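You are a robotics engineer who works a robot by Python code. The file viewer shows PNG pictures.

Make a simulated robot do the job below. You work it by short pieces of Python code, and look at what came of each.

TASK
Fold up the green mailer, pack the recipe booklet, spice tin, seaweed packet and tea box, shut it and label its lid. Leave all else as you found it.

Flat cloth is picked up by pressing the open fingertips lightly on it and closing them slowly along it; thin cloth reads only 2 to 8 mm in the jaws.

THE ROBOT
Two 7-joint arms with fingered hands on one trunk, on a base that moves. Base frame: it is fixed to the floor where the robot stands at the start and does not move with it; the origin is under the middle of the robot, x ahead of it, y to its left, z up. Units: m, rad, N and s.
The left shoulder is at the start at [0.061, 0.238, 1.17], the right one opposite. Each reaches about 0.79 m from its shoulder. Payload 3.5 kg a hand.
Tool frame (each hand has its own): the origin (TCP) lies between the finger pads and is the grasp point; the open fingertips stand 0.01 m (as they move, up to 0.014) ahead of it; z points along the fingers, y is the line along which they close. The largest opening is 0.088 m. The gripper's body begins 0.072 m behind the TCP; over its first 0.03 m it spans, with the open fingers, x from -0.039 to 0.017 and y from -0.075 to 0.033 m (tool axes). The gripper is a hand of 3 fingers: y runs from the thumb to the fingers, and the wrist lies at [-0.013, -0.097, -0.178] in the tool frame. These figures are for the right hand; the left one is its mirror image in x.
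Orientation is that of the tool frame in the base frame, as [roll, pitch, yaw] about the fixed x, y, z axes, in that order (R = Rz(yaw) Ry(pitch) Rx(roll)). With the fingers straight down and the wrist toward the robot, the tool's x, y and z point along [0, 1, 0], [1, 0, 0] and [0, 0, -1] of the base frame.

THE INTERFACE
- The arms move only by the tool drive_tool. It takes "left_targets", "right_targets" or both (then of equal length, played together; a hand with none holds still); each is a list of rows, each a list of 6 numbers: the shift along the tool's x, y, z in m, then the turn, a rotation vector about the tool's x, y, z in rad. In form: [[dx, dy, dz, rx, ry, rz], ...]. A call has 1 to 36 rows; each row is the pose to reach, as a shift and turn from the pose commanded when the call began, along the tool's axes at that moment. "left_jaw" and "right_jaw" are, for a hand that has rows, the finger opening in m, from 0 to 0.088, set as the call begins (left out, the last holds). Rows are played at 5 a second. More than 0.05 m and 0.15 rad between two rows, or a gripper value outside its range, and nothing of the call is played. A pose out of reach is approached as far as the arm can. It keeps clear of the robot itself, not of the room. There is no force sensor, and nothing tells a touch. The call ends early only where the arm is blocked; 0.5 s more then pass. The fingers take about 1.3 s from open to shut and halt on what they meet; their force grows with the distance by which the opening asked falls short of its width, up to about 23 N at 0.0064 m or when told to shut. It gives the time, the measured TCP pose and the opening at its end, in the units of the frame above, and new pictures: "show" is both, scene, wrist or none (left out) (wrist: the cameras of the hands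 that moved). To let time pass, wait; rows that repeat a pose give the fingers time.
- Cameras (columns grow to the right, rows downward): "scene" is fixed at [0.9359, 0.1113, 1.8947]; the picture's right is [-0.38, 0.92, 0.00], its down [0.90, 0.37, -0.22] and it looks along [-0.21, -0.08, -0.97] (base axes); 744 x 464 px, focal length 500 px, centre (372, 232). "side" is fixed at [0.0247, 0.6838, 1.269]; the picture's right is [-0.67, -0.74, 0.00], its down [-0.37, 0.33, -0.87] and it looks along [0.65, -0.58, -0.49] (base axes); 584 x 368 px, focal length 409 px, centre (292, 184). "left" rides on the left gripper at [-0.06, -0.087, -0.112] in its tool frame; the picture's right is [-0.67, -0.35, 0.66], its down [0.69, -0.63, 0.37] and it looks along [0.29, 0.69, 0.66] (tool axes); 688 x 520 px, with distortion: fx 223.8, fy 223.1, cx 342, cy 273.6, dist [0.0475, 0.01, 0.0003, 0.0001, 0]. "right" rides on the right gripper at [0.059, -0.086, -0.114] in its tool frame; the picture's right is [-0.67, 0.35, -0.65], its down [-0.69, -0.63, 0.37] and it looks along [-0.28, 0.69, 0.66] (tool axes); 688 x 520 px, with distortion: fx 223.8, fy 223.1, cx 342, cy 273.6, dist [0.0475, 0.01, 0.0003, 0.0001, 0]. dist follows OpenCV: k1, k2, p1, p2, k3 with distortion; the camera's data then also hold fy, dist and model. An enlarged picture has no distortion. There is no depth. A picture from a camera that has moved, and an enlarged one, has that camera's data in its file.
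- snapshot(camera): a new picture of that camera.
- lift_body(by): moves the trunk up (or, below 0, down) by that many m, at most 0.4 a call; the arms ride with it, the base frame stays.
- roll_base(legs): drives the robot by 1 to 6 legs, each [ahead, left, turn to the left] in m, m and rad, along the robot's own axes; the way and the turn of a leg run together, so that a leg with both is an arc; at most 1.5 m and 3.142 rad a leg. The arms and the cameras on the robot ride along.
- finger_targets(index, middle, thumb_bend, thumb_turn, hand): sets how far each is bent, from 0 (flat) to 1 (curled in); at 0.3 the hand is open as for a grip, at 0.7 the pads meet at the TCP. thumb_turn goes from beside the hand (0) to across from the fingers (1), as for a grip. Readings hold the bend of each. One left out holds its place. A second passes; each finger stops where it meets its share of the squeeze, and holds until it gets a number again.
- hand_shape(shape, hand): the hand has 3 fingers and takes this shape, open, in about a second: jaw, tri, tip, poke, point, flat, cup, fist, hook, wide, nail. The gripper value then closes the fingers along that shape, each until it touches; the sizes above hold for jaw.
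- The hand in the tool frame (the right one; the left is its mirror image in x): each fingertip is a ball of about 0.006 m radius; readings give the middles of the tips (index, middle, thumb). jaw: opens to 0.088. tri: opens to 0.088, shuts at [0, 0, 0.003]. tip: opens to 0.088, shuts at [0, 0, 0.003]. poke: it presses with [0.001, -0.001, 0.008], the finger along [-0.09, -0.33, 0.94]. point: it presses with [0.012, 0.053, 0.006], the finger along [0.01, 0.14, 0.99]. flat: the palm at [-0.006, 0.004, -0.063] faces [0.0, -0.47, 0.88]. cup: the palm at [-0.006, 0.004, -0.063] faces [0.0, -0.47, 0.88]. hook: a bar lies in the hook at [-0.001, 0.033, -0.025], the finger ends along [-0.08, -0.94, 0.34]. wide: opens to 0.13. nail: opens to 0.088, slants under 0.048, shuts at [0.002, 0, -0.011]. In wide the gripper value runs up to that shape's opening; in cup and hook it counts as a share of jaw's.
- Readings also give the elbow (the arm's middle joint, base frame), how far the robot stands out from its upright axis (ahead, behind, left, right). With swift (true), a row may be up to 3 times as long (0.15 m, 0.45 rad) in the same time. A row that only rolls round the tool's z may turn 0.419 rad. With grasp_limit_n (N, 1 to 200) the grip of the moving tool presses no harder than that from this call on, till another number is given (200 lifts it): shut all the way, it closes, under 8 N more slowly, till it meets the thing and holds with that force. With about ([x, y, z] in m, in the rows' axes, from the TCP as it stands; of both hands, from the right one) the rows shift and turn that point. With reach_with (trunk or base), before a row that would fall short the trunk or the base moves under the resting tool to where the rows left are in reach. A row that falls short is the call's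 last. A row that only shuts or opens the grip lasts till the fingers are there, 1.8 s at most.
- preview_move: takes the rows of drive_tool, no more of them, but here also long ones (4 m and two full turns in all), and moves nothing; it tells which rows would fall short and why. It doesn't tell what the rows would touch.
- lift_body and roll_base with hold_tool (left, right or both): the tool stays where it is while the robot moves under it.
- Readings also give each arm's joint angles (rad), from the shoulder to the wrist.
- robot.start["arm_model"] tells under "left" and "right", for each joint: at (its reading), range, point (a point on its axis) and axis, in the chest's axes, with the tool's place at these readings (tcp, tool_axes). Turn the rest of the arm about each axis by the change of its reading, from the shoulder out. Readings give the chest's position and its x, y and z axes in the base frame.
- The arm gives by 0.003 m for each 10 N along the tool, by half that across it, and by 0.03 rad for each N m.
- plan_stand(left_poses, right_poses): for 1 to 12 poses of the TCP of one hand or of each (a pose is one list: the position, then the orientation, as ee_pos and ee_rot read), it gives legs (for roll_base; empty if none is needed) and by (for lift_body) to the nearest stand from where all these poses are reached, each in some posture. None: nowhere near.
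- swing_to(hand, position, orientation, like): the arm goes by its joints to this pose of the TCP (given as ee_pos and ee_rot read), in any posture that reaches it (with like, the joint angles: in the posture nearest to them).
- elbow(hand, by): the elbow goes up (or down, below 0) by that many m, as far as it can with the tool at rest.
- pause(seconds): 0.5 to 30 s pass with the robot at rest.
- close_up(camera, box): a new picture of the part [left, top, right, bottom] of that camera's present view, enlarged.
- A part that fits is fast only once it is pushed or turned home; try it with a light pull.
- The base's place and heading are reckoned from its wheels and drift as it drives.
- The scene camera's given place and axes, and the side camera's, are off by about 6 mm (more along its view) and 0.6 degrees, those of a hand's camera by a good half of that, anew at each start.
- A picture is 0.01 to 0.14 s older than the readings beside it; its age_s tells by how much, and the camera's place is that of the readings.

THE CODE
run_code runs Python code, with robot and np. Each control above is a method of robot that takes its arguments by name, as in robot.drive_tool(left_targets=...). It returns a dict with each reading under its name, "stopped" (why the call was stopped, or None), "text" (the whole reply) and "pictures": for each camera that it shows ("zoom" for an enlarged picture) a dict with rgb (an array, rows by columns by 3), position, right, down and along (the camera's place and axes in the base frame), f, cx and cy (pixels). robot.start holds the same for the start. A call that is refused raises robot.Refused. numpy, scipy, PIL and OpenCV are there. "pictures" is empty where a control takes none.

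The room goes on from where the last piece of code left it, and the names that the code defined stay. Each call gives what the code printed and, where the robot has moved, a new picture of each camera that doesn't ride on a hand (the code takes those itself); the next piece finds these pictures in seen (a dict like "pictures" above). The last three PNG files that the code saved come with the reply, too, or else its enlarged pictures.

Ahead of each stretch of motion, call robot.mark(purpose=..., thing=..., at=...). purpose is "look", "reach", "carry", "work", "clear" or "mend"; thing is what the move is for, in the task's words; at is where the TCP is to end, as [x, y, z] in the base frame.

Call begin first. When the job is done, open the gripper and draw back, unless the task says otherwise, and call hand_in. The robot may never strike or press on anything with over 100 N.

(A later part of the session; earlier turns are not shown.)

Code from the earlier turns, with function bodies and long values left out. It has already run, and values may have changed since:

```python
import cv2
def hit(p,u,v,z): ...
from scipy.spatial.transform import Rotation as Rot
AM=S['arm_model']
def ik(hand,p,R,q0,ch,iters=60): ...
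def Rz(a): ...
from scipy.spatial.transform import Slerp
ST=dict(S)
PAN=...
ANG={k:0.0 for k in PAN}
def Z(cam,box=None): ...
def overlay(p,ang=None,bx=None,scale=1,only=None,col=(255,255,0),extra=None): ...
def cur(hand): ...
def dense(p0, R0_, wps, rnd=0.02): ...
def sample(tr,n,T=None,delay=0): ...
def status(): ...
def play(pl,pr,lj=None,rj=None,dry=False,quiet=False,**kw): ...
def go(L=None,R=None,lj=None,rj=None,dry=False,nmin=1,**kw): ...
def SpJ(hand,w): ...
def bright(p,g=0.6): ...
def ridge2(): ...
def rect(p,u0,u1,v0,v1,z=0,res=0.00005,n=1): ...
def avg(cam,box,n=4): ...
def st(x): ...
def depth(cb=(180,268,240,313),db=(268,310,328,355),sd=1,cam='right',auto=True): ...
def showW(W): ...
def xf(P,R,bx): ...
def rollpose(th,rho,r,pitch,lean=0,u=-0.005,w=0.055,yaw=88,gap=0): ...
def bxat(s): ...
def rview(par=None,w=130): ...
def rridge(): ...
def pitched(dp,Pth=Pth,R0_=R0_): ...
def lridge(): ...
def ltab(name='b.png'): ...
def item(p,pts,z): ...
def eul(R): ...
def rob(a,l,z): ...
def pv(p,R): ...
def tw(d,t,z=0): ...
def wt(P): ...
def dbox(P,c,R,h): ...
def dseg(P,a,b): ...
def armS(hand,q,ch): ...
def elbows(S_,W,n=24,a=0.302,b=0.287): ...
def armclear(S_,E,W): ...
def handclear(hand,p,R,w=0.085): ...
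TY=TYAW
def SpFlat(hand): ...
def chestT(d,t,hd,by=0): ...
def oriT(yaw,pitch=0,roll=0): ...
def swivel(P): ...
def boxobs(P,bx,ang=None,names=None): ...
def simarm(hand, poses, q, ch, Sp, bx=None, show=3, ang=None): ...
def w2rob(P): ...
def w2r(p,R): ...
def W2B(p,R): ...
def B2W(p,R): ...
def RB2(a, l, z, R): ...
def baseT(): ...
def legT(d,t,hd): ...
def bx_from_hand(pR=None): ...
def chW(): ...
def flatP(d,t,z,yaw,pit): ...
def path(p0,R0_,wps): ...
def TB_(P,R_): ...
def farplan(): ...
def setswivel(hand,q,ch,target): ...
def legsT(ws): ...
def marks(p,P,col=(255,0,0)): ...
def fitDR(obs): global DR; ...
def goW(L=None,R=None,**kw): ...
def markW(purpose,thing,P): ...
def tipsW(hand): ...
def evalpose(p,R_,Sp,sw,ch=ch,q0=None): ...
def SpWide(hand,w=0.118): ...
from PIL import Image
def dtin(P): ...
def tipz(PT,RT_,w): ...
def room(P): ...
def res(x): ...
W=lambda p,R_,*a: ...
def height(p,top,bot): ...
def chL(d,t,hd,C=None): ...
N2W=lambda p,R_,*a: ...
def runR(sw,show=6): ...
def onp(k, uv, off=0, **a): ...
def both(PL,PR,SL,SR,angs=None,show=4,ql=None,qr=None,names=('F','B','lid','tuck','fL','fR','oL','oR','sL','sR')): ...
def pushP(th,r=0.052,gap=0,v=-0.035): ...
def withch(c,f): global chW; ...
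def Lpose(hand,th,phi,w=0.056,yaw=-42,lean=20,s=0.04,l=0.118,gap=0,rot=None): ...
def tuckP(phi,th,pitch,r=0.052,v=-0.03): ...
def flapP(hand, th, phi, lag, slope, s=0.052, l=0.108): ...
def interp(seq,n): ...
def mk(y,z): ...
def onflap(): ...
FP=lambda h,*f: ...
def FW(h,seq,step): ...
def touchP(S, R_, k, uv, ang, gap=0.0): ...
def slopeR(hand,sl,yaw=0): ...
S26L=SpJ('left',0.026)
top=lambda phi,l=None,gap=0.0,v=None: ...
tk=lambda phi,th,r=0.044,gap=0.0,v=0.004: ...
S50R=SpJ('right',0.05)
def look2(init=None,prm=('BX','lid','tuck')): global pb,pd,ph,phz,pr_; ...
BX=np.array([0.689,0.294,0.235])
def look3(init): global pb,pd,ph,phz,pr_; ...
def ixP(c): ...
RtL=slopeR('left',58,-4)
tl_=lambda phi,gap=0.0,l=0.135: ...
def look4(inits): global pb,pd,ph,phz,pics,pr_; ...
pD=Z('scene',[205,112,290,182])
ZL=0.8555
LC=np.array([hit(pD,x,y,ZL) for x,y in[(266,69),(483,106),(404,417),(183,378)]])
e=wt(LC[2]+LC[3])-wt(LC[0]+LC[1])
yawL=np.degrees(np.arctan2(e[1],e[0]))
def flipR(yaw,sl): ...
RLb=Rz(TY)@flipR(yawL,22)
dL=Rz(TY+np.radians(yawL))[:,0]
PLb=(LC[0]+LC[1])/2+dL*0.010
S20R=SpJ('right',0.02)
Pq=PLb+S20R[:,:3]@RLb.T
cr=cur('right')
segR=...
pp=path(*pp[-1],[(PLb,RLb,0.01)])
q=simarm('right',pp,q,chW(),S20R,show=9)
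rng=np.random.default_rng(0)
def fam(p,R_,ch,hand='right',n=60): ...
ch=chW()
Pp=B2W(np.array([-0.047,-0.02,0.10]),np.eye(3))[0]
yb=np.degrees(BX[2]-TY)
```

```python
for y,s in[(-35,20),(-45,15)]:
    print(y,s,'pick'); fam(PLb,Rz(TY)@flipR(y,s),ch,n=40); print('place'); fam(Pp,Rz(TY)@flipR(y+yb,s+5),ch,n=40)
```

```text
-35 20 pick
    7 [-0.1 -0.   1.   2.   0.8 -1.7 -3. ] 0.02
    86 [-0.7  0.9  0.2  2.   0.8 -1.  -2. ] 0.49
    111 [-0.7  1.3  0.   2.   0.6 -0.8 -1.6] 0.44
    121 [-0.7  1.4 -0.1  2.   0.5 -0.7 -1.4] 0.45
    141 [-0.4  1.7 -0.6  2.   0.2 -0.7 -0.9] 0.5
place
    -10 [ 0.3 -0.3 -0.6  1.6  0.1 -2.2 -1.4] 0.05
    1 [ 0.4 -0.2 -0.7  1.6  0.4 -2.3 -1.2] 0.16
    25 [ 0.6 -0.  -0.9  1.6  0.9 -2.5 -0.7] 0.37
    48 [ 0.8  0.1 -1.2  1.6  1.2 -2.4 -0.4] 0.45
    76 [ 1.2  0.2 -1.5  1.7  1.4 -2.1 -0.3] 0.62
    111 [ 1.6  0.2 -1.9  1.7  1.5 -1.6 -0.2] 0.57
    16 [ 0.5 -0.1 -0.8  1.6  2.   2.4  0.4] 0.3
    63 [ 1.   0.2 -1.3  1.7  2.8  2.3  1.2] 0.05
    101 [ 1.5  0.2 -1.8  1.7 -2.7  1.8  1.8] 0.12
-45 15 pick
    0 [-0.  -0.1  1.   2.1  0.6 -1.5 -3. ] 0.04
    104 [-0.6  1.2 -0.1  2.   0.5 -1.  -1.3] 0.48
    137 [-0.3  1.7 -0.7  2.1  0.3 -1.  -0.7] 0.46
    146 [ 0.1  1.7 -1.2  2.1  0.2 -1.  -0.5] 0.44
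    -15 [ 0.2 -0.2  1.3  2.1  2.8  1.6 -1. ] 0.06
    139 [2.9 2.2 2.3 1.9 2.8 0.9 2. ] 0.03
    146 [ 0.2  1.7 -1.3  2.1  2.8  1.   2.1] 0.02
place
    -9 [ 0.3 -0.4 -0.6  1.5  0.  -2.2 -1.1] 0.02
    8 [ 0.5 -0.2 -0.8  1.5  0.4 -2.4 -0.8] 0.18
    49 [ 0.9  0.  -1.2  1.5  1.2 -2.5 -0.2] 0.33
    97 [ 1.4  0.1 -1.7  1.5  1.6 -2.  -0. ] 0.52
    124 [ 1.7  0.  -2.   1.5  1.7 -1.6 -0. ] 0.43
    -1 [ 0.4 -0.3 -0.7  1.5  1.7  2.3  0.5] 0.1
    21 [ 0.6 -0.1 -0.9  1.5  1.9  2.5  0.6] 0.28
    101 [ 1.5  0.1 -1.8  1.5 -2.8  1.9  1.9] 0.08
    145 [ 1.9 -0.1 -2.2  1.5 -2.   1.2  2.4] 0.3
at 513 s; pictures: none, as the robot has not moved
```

```python
RLb=Rz(TY)@flipR(yawL-38,18); dH=RLb[:,2].copy(); dH[2]=0; dH/=np.linalg.norm(dH); nL_=Rz(TY+np.radians(yawL))[:,1]
PLb=(LC[0]+LC[1])/2+dL*0.008+nL_*0.002
def sl(Ra,Rb_,f): return Slerp([0,1],Rot.from_matrix([Ra,Rb_]))(f).as_matrix()
Rc=B2W(*cr)[1]
segR=[W(cr[0]+[0.003,-0.005,0.035],cr[1],0.025,0.02),(tw(0.16,-0.10,0.93),sl(Rc,RLb,0.35),0.046,0.08),(tw(0.03,-0.30,0.915),sl(Rc,RLb,0.75),0.046,0.08),(PLb-0.065*dH+[0,0,0.02],RLb,0.046,0.03),(PLb-0.04*dH,RLb,0.02)]
pp=path(*B2W(*cr),segR); print(len(pp)); q=simarm('right',pp,np.array(ST['right_joint angles']),chW(),S20R,bx=BX,show=3)
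pp=path(*pp[-1],[(PLb,RLb,0.01)]); q=simarm('right',pp,q,chW(),S20R,show=9)
Rpl=Rz(TY)@flipR(yb-38,22)
segB=[(PLb+[0,0,0.06]-0.01*dL,RLb,0.02,0.02),(tw(0.06,-0.25,0.95),sl(RLb,Rpl,0.4),0.046,0.08),(Pp+[0,0,0.05],Rpl,0.046,0.04),(Pp,Rpl,0.02)]
pp=path(PLb,RLb,segB); print(len(pp)); q=simarm('right',pp,q,chW(),S20R,bx=BX,show=3,ang={'lid':90,'tuck':88})
```

```text
18
0 err 0.0002 tcp [0.24 0.14 0.89] elb [ 0.03 -0.17  1.05] sw 53 q [ 0.88  0.39 -0.83  1.44  1.52 -1.3  -0.42] mg 0.79
3 err 0.0 tcp [0.21 0.05 0.92] elb [ 0.02 -0.25  1.08] sw 62 q [ 0.84  0.65 -0.83  1.75  1.61 -1.48 -0.35] mg 0.76
6 err 0.0001 tcp [ 0.16 -0.08  0.93] elb [-0.04 -0.34  1.11] sw 74 q [ 0.72  1.   -0.8   2.05  1.65 -1.58 -0.44] mg 0.47
9 err 0.0002 tcp [ 0.1  -0.2   0.92] elb [-0.13 -0.4   1.17] sw 89 q [ 0.44  1.35 -0.72  2.32  1.48 -1.52 -0.63] mg 0.2
12 err 0.0 tcp [ 0.03 -0.31  0.91] elb [-0.2  -0.42  1.26] sw 121 q [-0.04  1.74 -0.65  2.44  0.91 -1.13 -0.77] mg 0.07
15 err 0.0 tcp [-0.04 -0.41  0.88] elb [-0.22 -0.41  1.28] sw 154 q [-0.41  1.83 -0.77  2.29  0.08 -0.97 -0.48] mg 0.23
17 err 0.0 tcp [-0.03 -0.43  0.86] elb [-0.23 -0.42  1.26] sw 149 q [-0.36  1.74 -0.78  2.15  0.08 -0.89 -0.59] mg 0.36
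{'disp': (0.045, 17), 'F': (0.067, 4), 'B': (0.047, 0), 'lid': (0.013, 0), 'tuck': (0.037, 4), 'fR': (0.026, 4), 'oR': (0.052, 4), 'iR': (0.052, 4)}
0 err 0.0 tcp [-0.02 -0.43  0.86] elb [-0.23 -0.42  1.26] sw 148 q [-0.34  1.74 -0.77  2.13  0.1  -0.87 -0.61] mg 0.38
4 err 0.0 tcp [ 0.01 -0.45  0.86] elb [-0.22 -0.42  1.25] sw 144 q [-0.26  1.73 -0.78  2.05  0.17 -0.78 -0.73] mg 0.47
{'disp': (0.014, 4)}
20
0 err 0.0001 tcp [ 0.   -0.45  0.87] elb [-0.22 -0.41  1.27] sw 147 q [-0.29  1.8  -0.76  2.09  0.16 -0.77 -0.68] mg 0.42
3 err 0.0001 tcp [ 0.   -0.43  0.92] elb [-0.19 -0.4   1.33] sw 153 q [-0.33  2.01 -0.73  2.27  0.19 -0.81 -0.53] mg 0.25
6 err 0.0021 tcp [ 0.04 -0.31  0.94] elb [-0.29 -0.39  1.13] sw 84 q [-0.42  1.2  -0.08  2.49  0.85 -1.66 -1.21] mg 0.02
7 err 0.0153 tcp [ 0.05 -0.27  0.94] elb [-0.29 -0.28  0.98] sw 41 q [-0.28  0.58 -0.01  2.49  0.85 -2.1  -1.53] mg 0.02
8 err 0.0166 tcp [ 0.07 -0.22  0.95] elb [-0.27 -0.16  0.93] sw 10 q [-0.19  0.13 -0.01  2.49  0.61 -2.24 -1.82] mg 0.02
9 err 0.0065 tcp [ 0.08 -0.18  0.95] elb [-0.26 -0.07  0.93] sw -11 q [-0.17 -0.16 -0.08  2.49  0.3  -2.16 -2.07] mg 0.02
12 err 0.0001 tcp [ 0.11 -0.06  0.94] elb [-0.23 -0.01  0.94] sw -22 q [-0.09 -0.3  -0.44  2.27 -0.01 -2.17 -1.86] mg 0.1
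15 err 0.0002 tcp [0.15 0.07 0.94] elb [-0.17  0.01  0.96] sw -16 q [ 0.15 -0.38 -0.61  1.88  0.05 -2.3  -1.45] mg 0.02
18 err 0.0 tcp [0.16 0.12 0.9 ] elb [-0.14  0.01  0.96] sw -7 q [ 0.29 -0.34 -0.67  1.62  0.15 -2.24 -1.25] mg 0.06
19 err 0.0 tcp [0.16 0.12 0.88] elb [-0.14 -0.    0.96] sw -6 q [ 0.29 -0.32 -0.68  1.59  0.14 -2.19 -1.23] mg 0.09
{'disp': (0.017, 0), 'F': (0.005, 19), 'lid': (-0.005, 19), 'tuck': (-0.0, 19), 'fR': (0.06, 14), 'oR': (0.061, 14), 'iR': (0.06, 14)}
at 513 s; pictures: none, as the robot has not moved
```

```python
segR=[W(cr[0]+[0.003,-0.005,0.03],cr[1],0.025,0.02),(tw(0.20,-0.04,0.905),sl(Rc,RLb,0.2),0.046,0.06),(tw(0.14,-0.24,0.875),sl(Rc,RLb,0.5),0.046,0.08),(tw(0.0,-0.345,0.862),sl(Rc,RLb,0.8),0.046,0.04),(PLb-0.04*dH,RLb,0.035)]
pp=path(*B2W(*cr),segR); print(len(pp)); q=simarm('right',pp,np.array(ST['right_joint angles']),chW(),S20R,bx=BX,show=3)
pp=path(*pp[-1],[(PLb,RLb,0.01)]); q=simarm('right',pp,q,chW(),S20R,show=9)
Pp=B2W(np.array([-0.047,-0.02,0.108]),np.eye(3))[0]
segB=[(PLb+[0,0,0.05]-0.005*dL,RLb,0.02,0.02),(tw(0.12,-0.33,0.905),sl(RLb,Rpl,0.2),0.046,0.06),(tw(0.17,-0.12,0.91),sl(RLb,Rpl,0.5),0.046,0.08),(Pp+[0,0,0.035],Rpl,0.046,0.03),(Pp,Rpl,0.02)]
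pp=path(PLb,RLb,segB); print(len(pp)); q=simarm('right',pp,q,chW(),S20R,bx=BX,show=3,ang={'lid':90,'tuck':88})
```

```text
18
0 err 0.0002 tcp [0.24 0.14 0.89] elb [ 0.03 -0.17  1.05] sw 53 q [ 0.88  0.39 -0.83  1.44  1.52 -1.3  -0.42] mg 0.79
3 err 0.0 tcp [0.22 0.04 0.91] elb [ 0.01 -0.25  1.07] sw 61 q [ 0.81  0.65 -0.81  1.69  1.62 -1.44 -0.43] mg 0.82
6 err 0.0 tcp [ 0.19 -0.09  0.9 ] elb [-0.04 -0.33  1.09] sw 71 q [ 0.67  0.95 -0.76  1.89  1.65 -1.5  -0.59] mg 0.62
9 err 0.0001 tcp [ 0.14 -0.21  0.88] elb [-0.12 -0.38  1.13] sw 84 q [ 0.42  1.21 -0.68  2.03  1.52 -1.42 -0.86] mg 0.49
12 err 0.0002 tcp [ 0.06 -0.3   0.87] elb [-0.2  -0.42  1.19] sw 107 q [-0.01  1.51 -0.59  2.24  1.08 -1.16 -0.96] mg 0.27
15 err 0.0001 tcp [-0.01 -0.39  0.86] elb [-0.24 -0.42  1.25] sw 136 q [-0.45  1.68 -0.53  2.24  0.4  -0.93 -0.78] mg 0.28
17 err 0.0 tcp [-0.03 -0.43  0.86] elb [-0.25 -0.42  1.25] sw 144 q [-0.57  1.68 -0.52  2.14  0.13 -0.88 -0.71] mg 0.37
{'disp': (0.034, 15), 'F': (0.065, 4), 'B': (0.046, 0), 'lid': (0.012, 0), 'tuck': (0.042, 4), 'fR': (0.02, 4), 'oR': (0.036, 4), 'iR': (0.038, 4)}
0 err 0.0 tcp [-0.02 -0.43  0.86] elb [-0.25 -0.42  1.25] sw 143 q [-0.55  1.68 -0.52  2.12  0.15 -0.86 -0.73] mg 0.39
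4 err 0.0 tcp [ 0.01 -0.45  0.86] elb [-0.24 -0.42  1.24] sw 139 q [-0.45  1.67 -0.55  2.04  0.23 -0.78 -0.85] mg 0.48
{'disp': (0.014, 4)}
19
0 err 0.0001 tcp [ 0.   -0.45  0.87] elb [-0.23 -0.42  1.27] sw 142 q [-0.5   1.75 -0.51  2.08  0.22 -0.77 -0.78] mg 0.44
3 err 0.0 tcp [ 0.04 -0.42  0.91] elb [-0.22 -0.41  1.28] sw 135 q [-0.47  1.79 -0.4   2.2   0.47 -0.91 -0.87] mg 0.31
6 err 0.0001 tcp [ 0.12 -0.31  0.91] elb [-0.19 -0.4   1.14] sw 91 q [ 0.06  1.32 -0.54  2.23  0.86 -1.54 -1.09] mg 0.28
9 err 0.0 tcp [ 0.15 -0.19  0.91] elb [-0.12 -0.33  1.04] sw 63 q [ 0.35  0.89 -0.72  2.22  0.99 -2.12 -0.86] mg 0.29
12 err 0.0 tcp [ 0.17 -0.05  0.91] elb [-0.06 -0.22  0.99] sw 42 q [ 0.5   0.46 -0.83  2.08  1.11 -2.58 -0.6 ] mg 0.29
15 err 0.0 tcp [0.16 0.08 0.92] elb [-0.05 -0.09  0.97] sw 26 q [ 0.58  0.03 -0.88  1.81  1.09 -2.79 -0.47] mg 0.07
18 err 0.0 tcp [0.16 0.12 0.89] elb [-0.03 -0.08  0.99] sw 35 q [ 0.7   0.02 -1.03  1.63  1.03 -2.54 -0.47] mg 0.32
{'disp': (0.016, 0), 'F': (0.011, 18), 'lid': (0.003, 18), 'tuck': (0.006, 18), 'fR': (0.032, 13), 'oR': (0.03, 13), 'iR': (0.031, 13)}
at 513 s; pictures: none, as the robot has not moved
```

```python
status()
print(BX,ANG)
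```

```text
left tcp [-0.0419  0.0093  0.1377] err mm [ 1.1 -1.4  1.5] rad [ 0.001 -0.003 -0.002] open 0.0231 bend [0.58, 0.58, 0.6, 1.0] 
    tips [[-0.0457, -0.0101, 0.1324], [-0.0336, -0.011, 0.1398], [-0.0383, 0.0277, 0.1357]] 
    q [0.332, 0.314, -0.581, 2.122, 0.911, -1.527, -0.342] elb [-0.261  0.33   0.171]
right tcp [ 0.0265 -0.0087  0.0977] err mm [0.3 0.  3.4] rad [-0.     0.002  0.003] open 0.0495 bend [0.47, 0.48, 0.48, 1.0] 
    tips [[0.0262, 0.0226, 0.0942], [0.0399, 0.0213, 0.0952], [0.0232, -0.0407, 0.0966]] 
    q [0.86, 0.377, -0.834, 1.436, 1.501, -1.283, -0.433] elb [-0.223 -0.291  0.262]
[0.672  0.292  0.3561] {'base': 0.0, 'F': 87.2, 'B': 90, 'lid': 77, 'tuck': 96, 'eFL': 90, 'eBL': 90, 'oL': 90, 'sL': 90, 'iL': 90, 'fL': 88, 'eFR': 90, 'eBR': 90, 'oR': 90, 'sR': 90, 'iR': 90, 'fR': 88, 'tip': 0}
at 513 s; pictures: none, as the robot has not moved
```

```python
pb=Z('scene',[380,200,640,362]); ph=Z('left'); pr_=Z('right'); ps=Z('scene'); pd=Z('side')
Image.fromarray(np.hstack([bright(ph,0.7),bright(pr_,0.7)])).save('/tmp/a.png')
Image.fromarray(bright(pb,0.7)).save('/tmp/b.png')
Image.fromarray(cv2.resize(bright(ps,0.7),None,fx=1.6,fy=1.6,interpolation=cv2.INTER_CUBIC)).save('/tmp/c.png')
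```

```text
at 513 s; pictures: a.png, b.png, c.png
```

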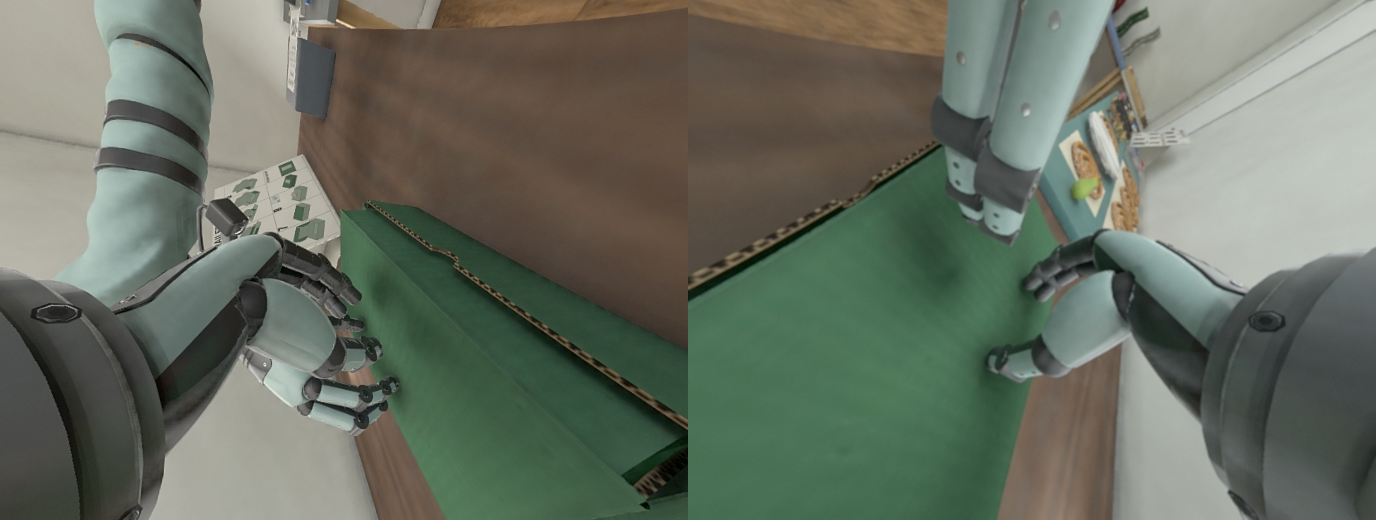

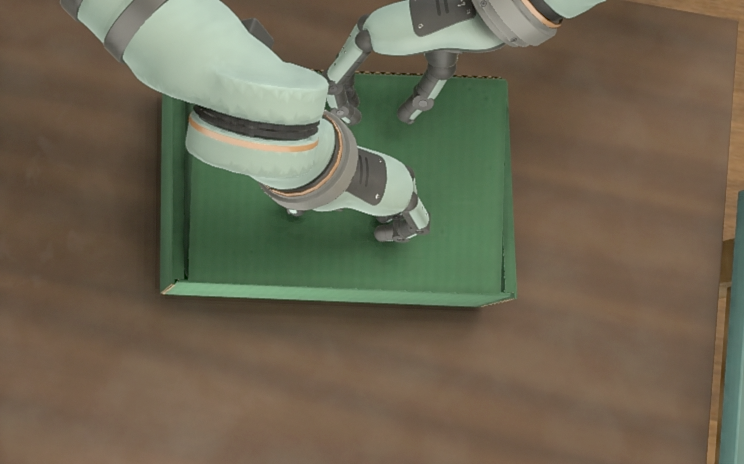

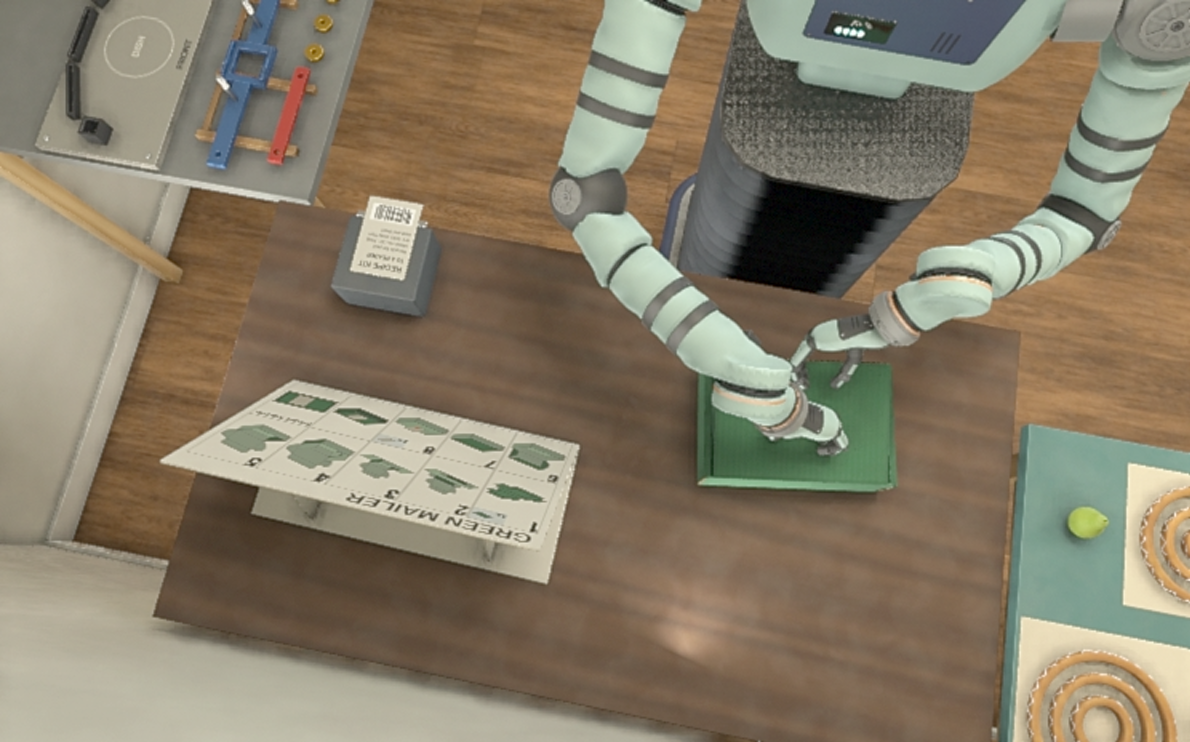

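```python
for k in ('lid','tuck','fL','fR'): print(k,PAN[k][0],np.round(PAN[k][3],4).tolist())
wl=[(*tl_(77,0.003),0.012),(*tl_(80,0),0.005),(*tl_(85,0),0.005)]
PL=path(*cur('left'),wl); print(len(PL)); 
for a in (77,80,85,90,91): print(a,tl_(a,0)[0].round(4))
both(PL,None,S26L,S50R)
print([ (wt(w[0]).round(3),w[2:]) for w in segR])
print(cur('right')[0])
```

```text
lid B [[0.1545, -0.1125], [0.3095, -0.1125], [0.3095, 0.1125], [0.1545, 0.1125]]
tuck lid [[0.3095, -0.108], [0.358, -0.108], [0.372, -0.102], [0.378, -0.088], [0.378, 0.088], [0.372, 0.102], [0.358, 0.108], [0.3095, 0.108]]
fL lid [[0.157, 0.1125], [0.16, 0.127], [0.173, 0.146], [0.195, 0.163], [0.222, 0.178], [0.279, 0.178], [0.303, 0.1125]]
fR lid [[0.157, -0.1125], [0.16, -0.127], [0.173, -0.146], [0.195, -0.163], [0.222, -0.178], [0.279, -0.178], [0.303, -0.1125]]
7
77 [-0.0517  0.0121  0.1178]
80 [-0.0537  0.0121  0.1107]
85 [-0.0562  0.0121  0.0987]
90 [-0.0576  0.0121  0.0864]
91 [-0.0577  0.0121  0.084 ]
0  | l e0.000 sw-25 mg0.41 [ 0.3  0.3 -0.6  2.1  0.9 -1.5 -0.4] | r e0.000 sw52 mg0.77 [ 0.9  0.4 -0.8  1.4  1.5 -1.3 -0.5]
4  | l e0.000 sw-25 mg0.43 [ 0.3  0.3 -0.6  2.1  0.8 -1.4 -0.4] | r e0.000 sw52 mg0.77 [ 0.9  0.4 -0.8  1.4  1.5 -1.3 -0.5]
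6  | l e0.000 sw-25 mg0.44 [ 0.2  0.3 -0.6  2.1  0.8 -1.4 -0.4] | r e0.000 sw52 mg0.77 [ 0.9  0.4 -0.8  1.4  1.5 -1.3 -0.5]
{'l:F': (0.0235, 6, 19), 'l:lid': (-0.007, 6, 7), 'l:tuck': (-0.0063, 6, 15), 'r:lid': (-0.003, 0, 19)}
[(array([0.237, 0.137, 0.907]), (0.025, 0.02)), (array([ 0.2  , -0.04 ,  0.905]), (0.046, 0.06)), (array([ 0.14 , -0.24 ,  0.875]), (0.046, 0.08)), (array([ 0.   , -0.345,  0.862]), (0.046, 0.04)), (array([-0.026, -0.428,  0.855]), (0.035,))]
[ 0.0261 -0.0087  0.0943]
at 513 s; pictures: none, as the robot has not moved
```

```python
markW('work','lid of the green mailer: press it shut',B2W(*tl_(85,0))[0])
r=go(L=wl)
ph=Z('left'); pr_=Z('right'); pd=Z('side',[140,130,260,260])
Image.fromarray(np.hstack([bright(ph,0.7),bright(pr_,0.7)])).save('/tmp/a.png')
Image.fromarray(overlay({**pd,'rgb':bright(pd,0.6)},ang={'lid':85,'tuck':92},only=['lid','F','oL'],scale=2)).save('/tmp/b.png')
```

```text
7 rows; clock 514.4
left tcp [-0.0546  0.0101  0.1002] err mm [ 1.5 -2.   1.6] rad [-0.002 -0.003 -0.   ] open 0.0236 bend [0.58, 0.58, 0.6, 1.0] 
    tips [[-0.0584, -0.0091, 0.095], [-0.0464, -0.0102, 0.1024], [-0.0511, 0.0285, 0.0982]] 
    q [0.239, 0.316, -0.62, 2.087, 0.81, -1.395, -0.433] elb [-0.289  0.335  0.161]
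right tcp [ 0.0282 -0.0084  0.0958] err mm [2.  0.3 1.5] rad [-0.004 -0.    -0.   ] open 0.0495 bend [0.47, 0.48, 0.48, 1.0] 
    tips [[0.0275, 0.0225, 0.0917], [0.0417, 0.0216, 0.0932], [0.0248, -0.0403, 0.0948]] 
    q [0.862, 0.375, -0.836, 1.435, 1.497, -1.283, -0.433] elb [-0.222 -0.289  0.264]
at 514 s; pictures: scene, side, a.png, b.png
```

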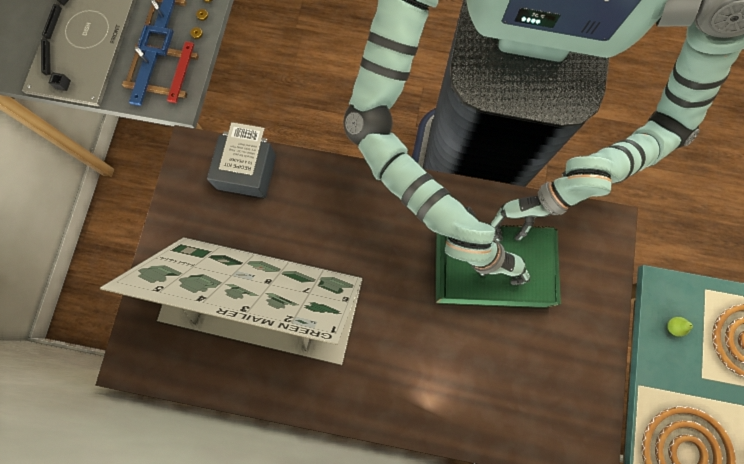

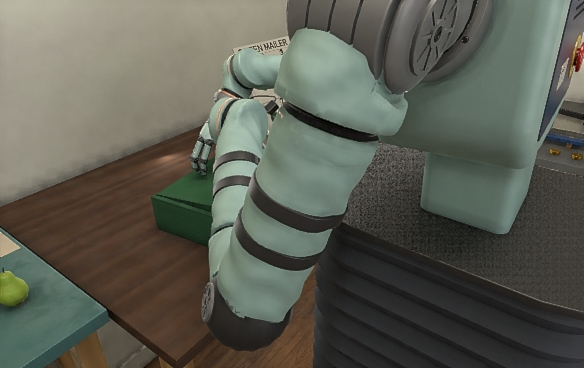

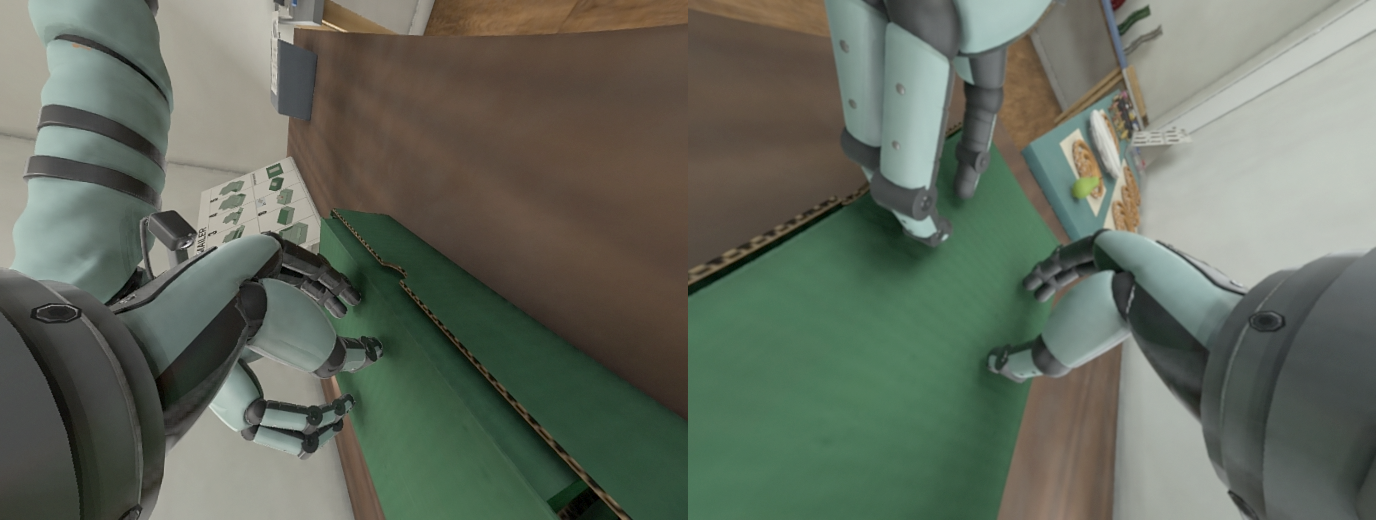

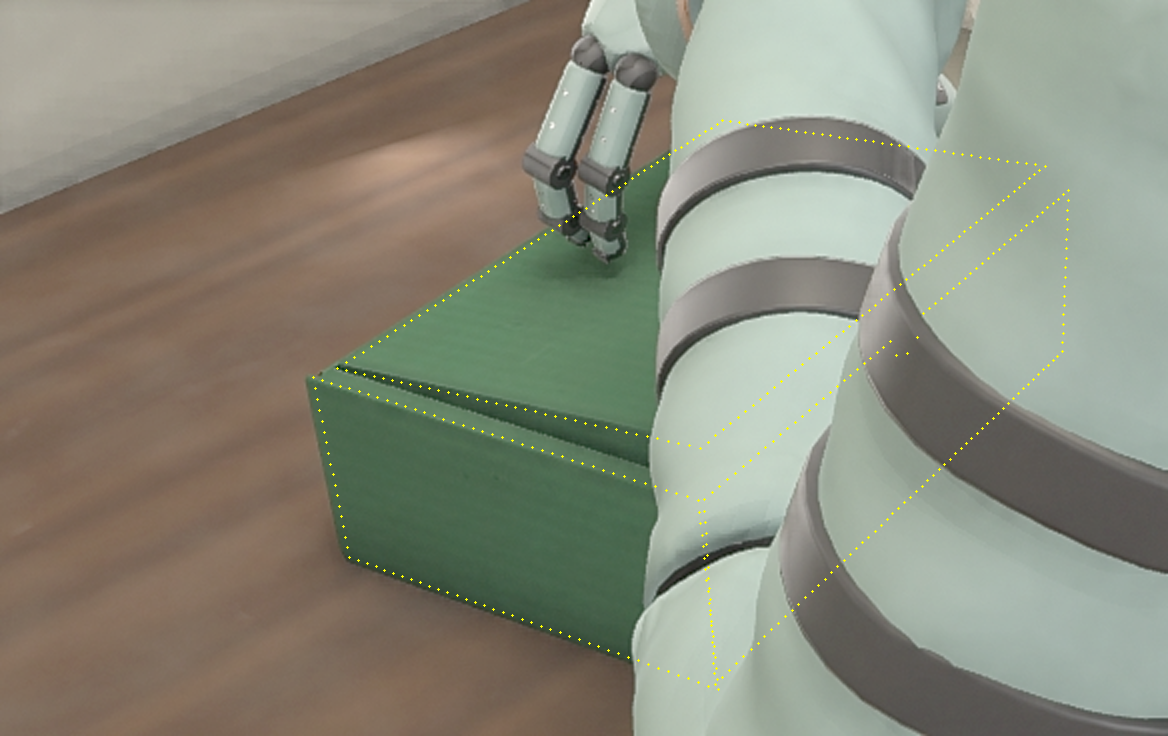

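```python
tg=tl_(91,-0.001)
markW('work','lid of the green mailer: press it home',B2W(*tg)[0])
r=go(L=[(*tg,0.004)])
ph=Z('left'); pr_=Z('right'); pd=Z('side',[140,130,260,260])
Image.fromarray(np.hstack([bright(ph,0.7),bright(pr_,0.7)])).save('/tmp/a.png')
Image.fromarray(overlay({**pd,'rgb':bright(pd,0.6)},ang={'lid':90,'tuck':92},only=['lid','F','oL'],scale=2)).save('/tmp/b.png')
```

```text
4 rows; clock 515.5
left tcp [-0.0574  0.0104  0.0854] err mm [ 0.3 -1.7  2.5] rad [-0.002 -0.001 -0.003] open 0.024 bend [0.58, 0.58, 0.6, 1.0] 
    tips [[-0.0612, -0.0088, 0.0802], [-0.0492, -0.0099, 0.0876], [-0.0538, 0.0288, 0.0834]] 
    q [0.22, 0.319, -0.635, 2.053, 0.777, -1.328, -0.468] elb [-0.298  0.339  0.161]
right tcp [ 0.0279 -0.0082  0.0959] err mm [1.8 0.5 1.6] rad [-0.004 -0.    -0.   ] open 0.0495 bend [0.47, 0.48, 0.48, 1.0] 
    tips [[0.0272, 0.0227, 0.0918], [0.0415, 0.0218, 0.0933], [0.0245, -0.0401, 0.0949]] 
    q [0.862, 0.375, -0.836, 1.435, 1.497, -1.283, -0.433] elb [-0.222 -0.289  0.264]
at 515 s; pictures: scene, side, a.png, b.png
```

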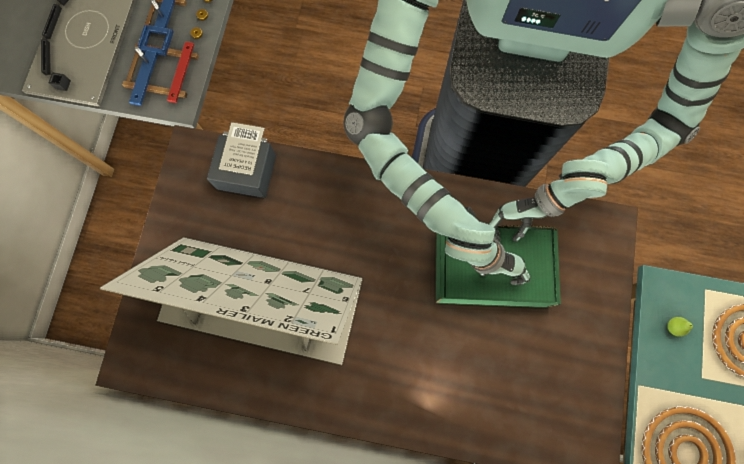

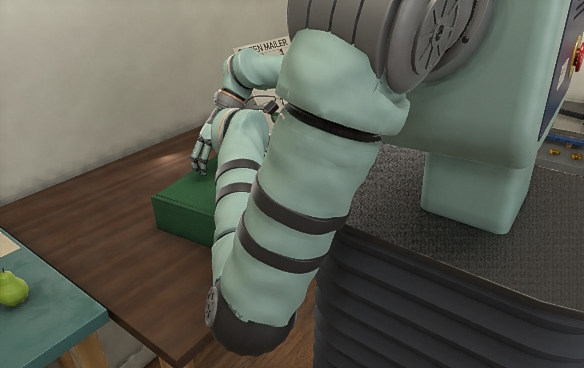

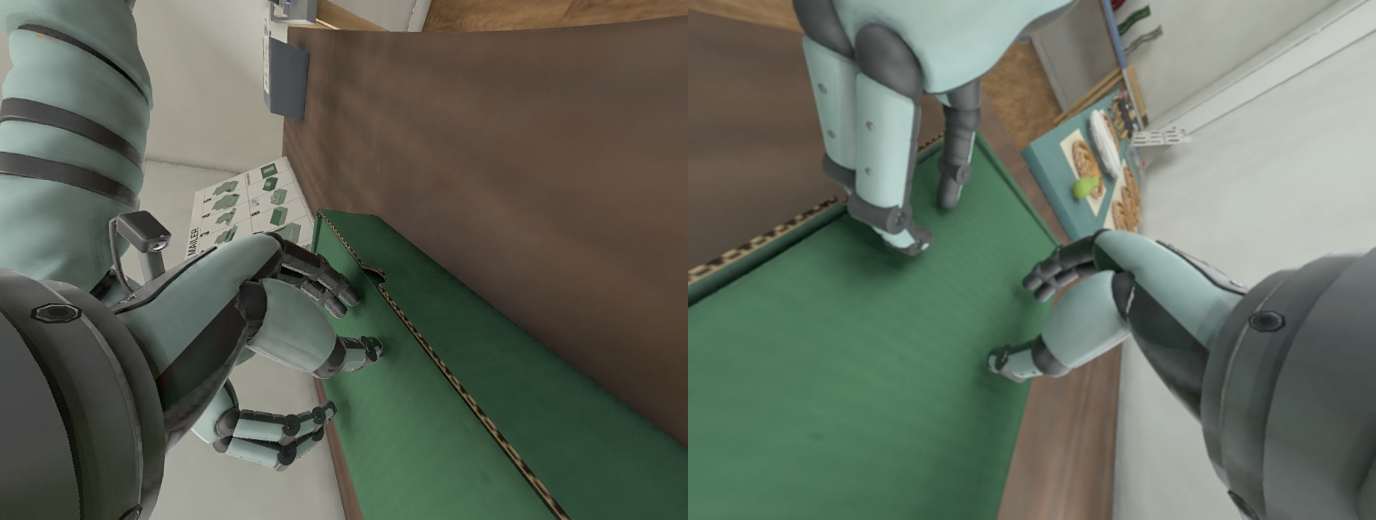

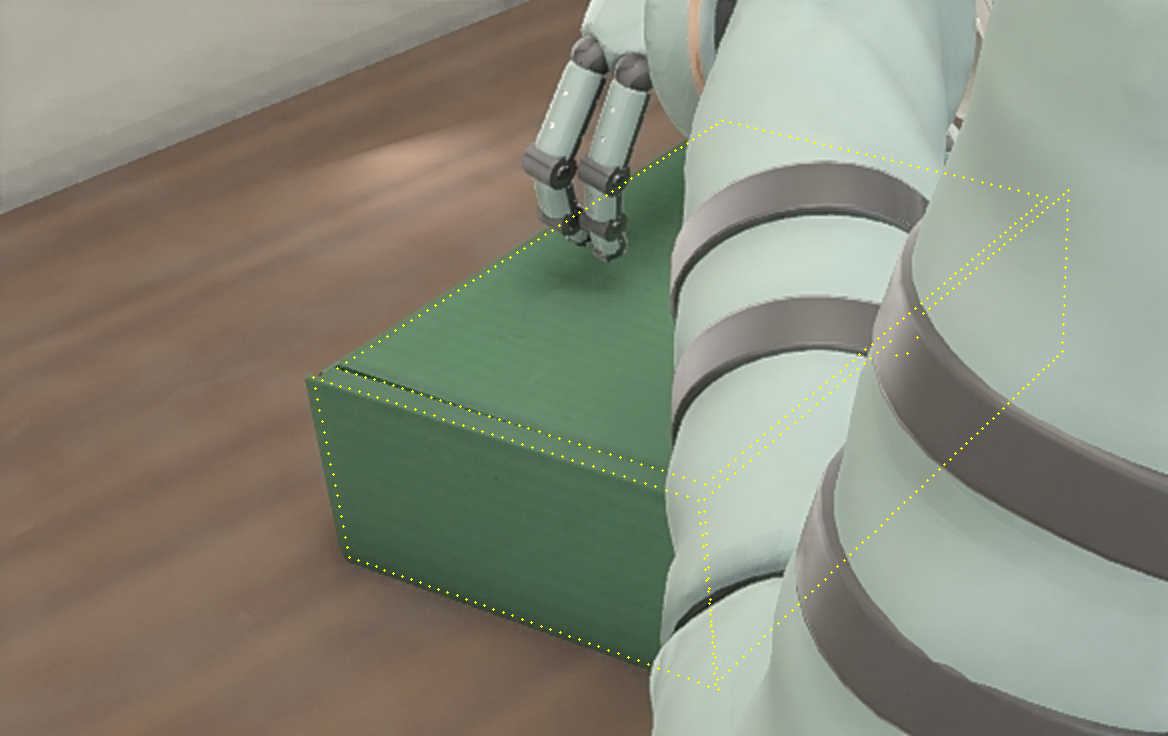

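```python
ANG.update(lid=90.5,tuck=90,F=90)
print('RtL',RtL.round(2)); print('wristL',(RtL@np.array([0.013,-0.097,-0.178])).round(3))
print('PLb',wt(PLb).round(4),'dH',dH.round(3),'yb',yb,'Pp',W2B(Pp,Rpl)[0].round(4))
print('segB',[ (wt(w[0]).round(3),w[2:]) for w in segB])
ch=chW(); q0=np.array(ST['right_joint angles'])
cv=lambda Ws:[(*W2B(w[0],w[1]),*w[2:]) for w in Ws]
PRr=path(*cur('right'),cv(segR))
for lw in ((-0.03,0.07,0.135),):
    PLl=sample(dense(*cur('left'),[(cur('left')[0]+[0,0.004,0.02],RtL,0.012,0.01),(np.array(lw),RtL,0.03)]),len(PRr),T=6)
    ql,qr=both(PLl,PRr,S26L,S20R)
```

```text
RtL [[ 0.85 -0.07  0.53]
 [-0.06 -1.   -0.04]
 [ 0.53  0.   -0.85]]
wristL [-0.076  0.103  0.158]
PLb [ 0.0058 -0.4525  0.8555] dH [ 0.9   -0.435  0.   ] yb 8.437314037726038 Pp [-0.047 -0.02   0.108]
segB [(array([ 0.001, -0.453,  0.906]), (0.02, 0.02)), (array([ 0.12 , -0.33 ,  0.905]), (0.046, 0.06)), (array([ 0.17, -0.12,  0.91]), (0.046, 0.08)), (array([0.163, 0.12 , 0.926]), (0.046, 0.03)), (array([0.163, 0.12 , 0.891]), (0.02,))]
0  | l e0.000 sw-24 mg0.44 [ 0.2  0.3 -0.6  2.1  0.8 -1.4 -0.4] | r e0.000 sw53 mg0.79 [ 0.9  0.4 -0.8  1.5  1.5 -1.3 -0.4]
4  | l e0.000 sw-32 mg0.35 [ 0.3  0.5 -0.5  2.2  1.  -1.4 -0.4] | r e0.000 sw64 mg0.73 [ 0.8  0.8 -0.8  1.8  1.6 -1.5 -0.5]
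8  | l e0.000 sw-33 mg0.35 [ 0.3  0.5 -0.5  2.2  1.1 -1.5 -0.4] | r e0.000 sw79 mg0.52 [ 0.5  1.1 -0.7  2.   1.6 -1.5 -0.8]
12  | l e0.000 sw-33 mg0.35 [ 0.3  0.5 -0.5  2.2  1.1 -1.5 -0.4] | r e0.000 sw107 mg0.26 [-0.   1.5 -0.6  2.2  1.1 -1.2 -1. ]
16  | l e0.000 sw-33 mg0.35 [ 0.3  0.5 -0.5  2.2  1.1 -1.5 -0.4] | r e0.000 sw142 mg0.33 [-0.5  1.7 -0.5  2.2  0.2 -0.9 -0.7]
17  | l e0.000 sw-33 mg0.35 [ 0.3  0.5 -0.5  2.2  1.1 -1.5 -0.4] | r e0.000 sw144 mg0.37 [-0.6  1.7 -0.5  2.1  0.1 -0.9 -0.7]
{'l:F': (0.0154, 0, 18), 'l:lid': (0.0064, 0, 19), 'l:tuck': (0.0129, 0, 19), 'r:lid': (0.0258, 0, 19)}
at 515 s; pictures: none, as the robot has not moved
```

```python
pre=W2B(PLb-0.04*dH,RLb); gp=W2B(PLb,RLb)
P2=path(*pre,[(*gp,0.02)]); P3=path(*gp,cv(segB))
qq=qr.copy()
for p,R_ in P2+P3: qq,e,P=ik('right',*B2W(p,R_),qq,ch)
print('right at place',qq.round(2),e,swivel(P),[W2B(x,np.eye(3))[0].round(3) for x in (P[3],P[5])])
qrp=qq.copy()
for slp,yw in ((58,-4),(58,-30),(58,-50),(70,-30),(70,-50),(80,-30),(45,-50)):
    Rl=slopeR('left',slp,yw)
    tp=touchP(S26L,Rl,'lid',(0.1545+0.035,-0.02),{'lid':90},0)
    PLl=path(np.array([-0.03,0.07,0.135]),RtL,[(tp[0]+[0,0.02,0.03],Rl,0.04),(*tp,0.02)])
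    print('---',slp,yw,tp[0].round(3))
    both(PLl,[P3[-1]]*len(PLl),S26L,S20R,show=99,ql=ql,qr=qrp)
    both([PLl[-1]],[P3[-1]],S26L,S20R,show=99,ql=ql,qr=qrp)
```

```text
right at place [ 0.68  0.01 -1.01  1.64  1.01 -2.56 -0.48] 1.636162858578484e-05 33.08516325916222 [array([-0.266, -0.182,  0.204]), array([-0.141,  0.069,  0.264])]
--- 58 -4 [ 0.042 -0.02   0.086]
0  | l e0.000 sw-33 mg0.40 [ 0.3  0.5 -0.5  2.1  1.  -1.4 -0.4] | r e0.000 sw33 mg0.30 [ 0.7  0.  -1.   1.6  1.  -2.6 -0.5]
5  | l e0.000 sw-28 mg0.65 [ 0.5  0.2 -0.6  1.7  0.9 -1.2 -0.6] | r e0.000 sw33 mg0.30 [ 0.7  0.  -1.   1.6  1.  -2.6 -0.5]
{'l:B': (0.025, 5, 29), 'l:lid': (0.0004, 5, 19), 'r:F': (0.0083, 0, 23), 'r:lid': (0.0044, 5, 23), 'r:tuck': (0.0072, 5, 23), 'hands': (-0.012, 1)}
0  | l e0.000 sw-28 mg0.65 [ 0.5  0.2 -0.6  1.7  0.9 -1.2 -0.6] | r e0.000 sw33 mg0.30 [ 0.7  0.  -1.   1.6  1.  -2.6 -0.5]
{'l:B': (0.025, 0, 29), 'l:lid': (0.0004, 0, 19), 'r:F': (0.0083, 0, 23), 'r:lid': (0.0044, 0, 23), 'r:tuck': (0.0072, 0, 23), 'hands': (-0.007, 0)}
--- 58 -30 [ 0.043 -0.019  0.086]
0  | l e0.000 sw-34 mg0.39 [ 0.3  0.5 -0.5  2.1  1.1 -1.4 -0.5] | r e0.000 sw33 mg0.30 [ 0.7  0.  -1.   1.6  1.  -2.6 -0.5]
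6  | l e0.000 sw-37 mg0.75 [ 0.6  0.3 -0.6  1.5  1.5 -1.3 -1.1] | r e0.000 sw33 mg0.30 [ 0.7  0.  -1.   1.6  1.  -2.6 -0.5]
{'l:B': (0.02, 6, 9), 'l:lid': (0.0004, 6, 19), 'r:F': (0.0083, 0, 23), 'r:lid': (0.0044, 6, 23), 'r:tuck': (0.0072, 6, 23), 'hands': (-0.003, 0)}
0  | l e0.000 sw-40 mg0.77 [ 0.6  0.4 -0.6  1.5  1.5 -1.3 -1.1] | r e0.000 sw33 mg0.30 [ 0.7  0.  -1.   1.6  1.  -2.6 -0.5]
{'l:B': (0.02, 0, 9), 'l:lid': (0.0004, 0, 19), 'r:F': (0.0083, 0, 23), 'r:lid': (0.0044, 0, 23), 'r:tuck': (0.0072, 0, 23), 'hands': (0.023, 0)}
--- 58 -50 [ 0.043 -0.019  0.086]
0  | l e0.000 sw-35 mg0.38 [ 0.3  0.5 -0.5  2.1  1.1 -1.4 -0.5] | r e0.000 sw33 mg0.30 [ 0.7  0.  -1.   1.6  1.  -2.6 -0.5]
9  | l e0.000 sw-41 mg0.75 [ 0.7  0.3 -0.6  1.3  1.8 -1.5 -1.5] | r e0.000 sw33 mg0.30 [ 0.7  0.  -1.   1.6  1.  -2.6 -0.5]
{'l:B': (0.0152, 9, 9), 'l:lid': (0.0005, 9, 19), 'r:F': (0.0083, 0, 23), 'r:lid': (0.0044, 9, 23), 'r:tuck': (0.0072, 9, 23), 'hands': (-0.006, 0)}
0  | l e0.000 sw-44 mg0.77 [ 0.8  0.4 -0.6  1.3  1.8 -1.5 -1.5] | r e0.000 sw33 mg0.30 [ 0.7  0.  -1.   1.6  1.  -2.6 -0.5]
{'l:B': (0.0152, 0, 9), 'l:lid': (0.0005, 0, 19), 'r:F': (0.0083, 0, 23), 'r:lid': (0.0044, 0, 23), 'r:tuck': (0.0072, 0, 23)}
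--- 70 -30 [ 0.043 -0.019  0.086]
0  | l e0.000 sw-35 mg0.40 [ 0.3  0.5 -0.5  2.1  1.1 -1.5 -0.5] | r e0.000 sw33 mg0.30 [ 0.7  0.  -1.   1.6  1.  -2.6 -0.5]
6  | l e0.000 sw-38 mg0.71 [ 0.7  0.3 -0.6  1.4  1.6 -1.5 -1. ] | r e0.000 sw33 mg0.30 [ 0.7  0.  -1.   1.6  1.  -2.6 -0.5]
{'l:B': (0.0196, 6, 9), 'l:lid': (0.0004, 6, 19), 'r:F': (0.0083, 0, 23), 'r:lid': (0.0044, 6, 23), 'r:tuck': (0.0072, 6, 23), 'hands': (-0.002, 0)}
0  | l e0.000 sw-40 mg0.73 [ 0.7  0.3 -0.6  1.4  1.6 -1.5 -1. ] | r e0.000 sw33 mg0.30 [ 0.7  0.  -1.   1.6  1.  -2.6 -0.5]
{'l:B': (0.0196, 0, 9), 'l:lid': (0.0004, 0, 19), 'r:F': (0.0083, 0, 23), 'r:lid': (0.0044, 0, 23), 'r:tuck': (0.0072, 0, 23)}
--- 70 -50 [ 0.043 -0.019  0.086]
0  | l e0.000 sw-35 mg0.38 [ 0.3  0.5 -0.5  2.1  1.1 -1.4 -0.5] | r e0.000 sw33 mg0.30 [ 0.7  0.  -1.   1.6  1.  -2.6 -0.5]
9  | l e0.000 sw-43 mg0.70 [ 0.9  0.3 -0.6  1.1  1.9 -1.7 -1.3] | r e0.000 sw33 mg0.30 [ 0.7  0.  -1.   1.6  1.  -2.6 -0.5]
{'l:B': (0.0147, 9, 9), 'l:lid': (0.0005, 9, 19), 'r:F': (0.0083, 0, 23), 'r:lid': (0.0044, 9, 23), 'r:tuck': (0.0072, 9, 23), 'hands': (-0.005, 0)}
0  | l e0.000 sw-45 mg0.72 [ 0.9  0.3 -0.7  1.1  1.9 -1.6 -1.3] | r e0.000 sw33 mg0.30 [ 0.7  0.  -1.   1.6  1.  -2.6 -0.5]
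{'l:B': (0.0147, 0, 9), 'l:lid': (0.0005, 0, 19), 'r:F': (0.0083, 0, 23), 'r:lid': (0.0044, 0, 23), 'r:tuck': (0.0072, 0, 23)}
--- 80 -30 [ 0.044 -0.02   0.085]
0  | l e0.000 sw-35 mg0.40 [ 0.3  0.5 -0.5  2.1  1.1 -1.5 -0.5] | r e0.000 sw33 mg0.30 [ 0.7  0.  -1.   1.6  1.  -2.6 -0.5]
7  | l e0.000 sw-40 mg0.67 [ 0.8  0.3 -0.6  1.2  1.7 -1.6 -0.9] | r e0.000 sw33 mg0.30 [ 0.7  0.  -1.   1.6  1.  -2.6 -0.5]
{'l:B': (0.0192, 7, 9), 'l:lid': (0.0004, 7, 19), 'r:F': (0.0083, 0, 23), 'r:lid': (0.0044, 7, 23), 'r:tuck': (0.0072, 7, 23), 'hands': (-0.003, 0)}
0  | l e0.000 sw-41 mg0.68 [ 0.8  0.3 -0.6  1.2  1.7 -1.6 -0.9] | r e0.000 sw33 mg0.30 [ 0.7  0.  -1.   1.6  1.  -2.6 -0.5]
{'l:B': (0.0192, 0, 9), 'l:lid': (0.0004, 0, 19), 'r:F': (0.0083, 0, 23), 'r:lid': (0.0044, 0, 23), 'r:tuck': (0.0072, 0, 23)}
--- 45 -50 [ 0.043 -0.018  0.087]
0  | l e0.000 sw-35 mg0.37 [ 0.3  0.5 -0.5  2.1  1.1 -1.4 -0.5] | r e0.000 sw33 mg0.30 [ 0.7  0.  -1.   1.6  1.  -2.6 -0.5]
9  | l e0.000 sw-39 mg0.78 [ 0.6  0.4 -0.6  1.4  1.8 -1.3 -1.7] | r e0.000 sw33 mg0.30 [ 0.7  0.  -1.   1.6  1.  -2.6 -0.5]
{'l:B': (0.0157, 9, 9), 'l:lid': (0.0005, 9, 19), 'r:F': (0.0083, 0, 23), 'r:lid': (0.0044, 9, 23), 'r:tuck': (0.0072, 9, 23), 'hands': (-0.006, 0)}
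0  | l e0.000 sw-43 mg0.81 [ 0.6  0.4 -0.6  1.4  1.8 -1.3 -1.8] | r e0.000 sw33 mg0.30 [ 0.7  0.  -1.   1.6  1.  -2.6 -0.5]
{'l:B': (0.0157, 0, 9), 'l:lid': (0.0005, 0, 19), 'r:F': (0.0083, 0, 23), 'r:lid': (0.0044, 0, 23), 'r:tuck': (0.0072, 0, 23), 'hands': (0.028, 0)}
at 515 s; pictures: none, as the robot has not moved
```

```python
RlP=slopeR('left',60,-42); Lwait=np.array([0.03,0.105,0.135])
n=len(PRr)
PLl=sample(dense(*cur('left'),[(cur('left')[0]+[0,0.004,0.025],RtL,0.012,0.012),(Lwait,RlP,0.03)]),n,T=10)
ql,qr=both(PLl,PRr,S26L,S20R,show=6)
simarm('right',[B2W(*x) for x in PRr],q0,ch,S20R,show=6)
play(PLl,PRr,dry=True)
```

```text
0  | l e0.000 sw-24 mg0.44 [ 0.2  0.3 -0.6  2.1  0.8 -1.4 -0.4] | r e0.000 sw53 mg0.79 [ 0.9  0.4 -0.8  1.5  1.5 -1.3 -0.4]
6  | l e0.000 sw-47 mg0.62 [ 0.5  0.6 -0.5  1.9  1.6 -1.4 -1. ] | r e0.000 sw71 mg0.61 [ 0.7  1.  -0.8  1.9  1.7 -1.5 -0.6]
12  | l e0.000 sw-52 mg0.84 [ 0.6  0.7 -0.5  1.7  2.  -1.5 -1.3] | r e0.000 sw107 mg0.26 [-0.   1.5 -0.6  2.2  1.1 -1.2 -1. ]
17  | l e0.000 sw-52 mg0.84 [ 0.6  0.7 -0.5  1.7  2.  -1.5 -1.3] | r e0.000 sw144 mg0.37 [-0.6  1.7 -0.5  2.1  0.1 -0.9 -0.7]
{'l:F': (0.0172, 0, 19), 'l:lid': (0.009, 0, 19), 'l:tuck': (0.0149, 0, 19), 'r:lid': (0.0258, 0, 19)}
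0 err 0.0 tcp [0.24 0.14 0.89] elb [ 0.03 -0.18  1.05] sw 53 q [ 0.88  0.39 -0.83  1.46  1.52 -1.31 -0.41] mg 0.79
6 err 0.0 tcp [ 0.19 -0.09  0.9 ] elb [-0.04 -0.33  1.09] sw 72 q [ 0.67  0.95 -0.76  1.9   1.65 -1.5  -0.59] mg 0.61
12 err 0.0002 tcp [ 0.06 -0.3   0.87] elb [-0.2  -0.42  1.2 ] sw 108 q [-0.02  1.52 -0.59  2.25  1.08 -1.15 -0.95] mg 0.26
17 err 0.0 tcp [-0.03 -0.43  0.86] elb [-0.25 -0.42  1.25] sw 145 q [-0.58  1.69 -0.51  2.15  0.12 -0.88 -0.69] mg 0.37
{'disp': (0.034, 15)}
18 rows every row is in reach
left fingertips at the last pose, as now bent (base frame): [[0.649, 0.39, 0.914], [0.661, 0.386, 0.921], [0.667, 0.424, 0.917]]
right fingertips at the last pose, as now bent (base frame): [[0.558, -0.313, 0.826], [0.564, -0.3, 0.826], [0.576, -0.316, 0.887]]
at 515 s; pictures: scene, side
```

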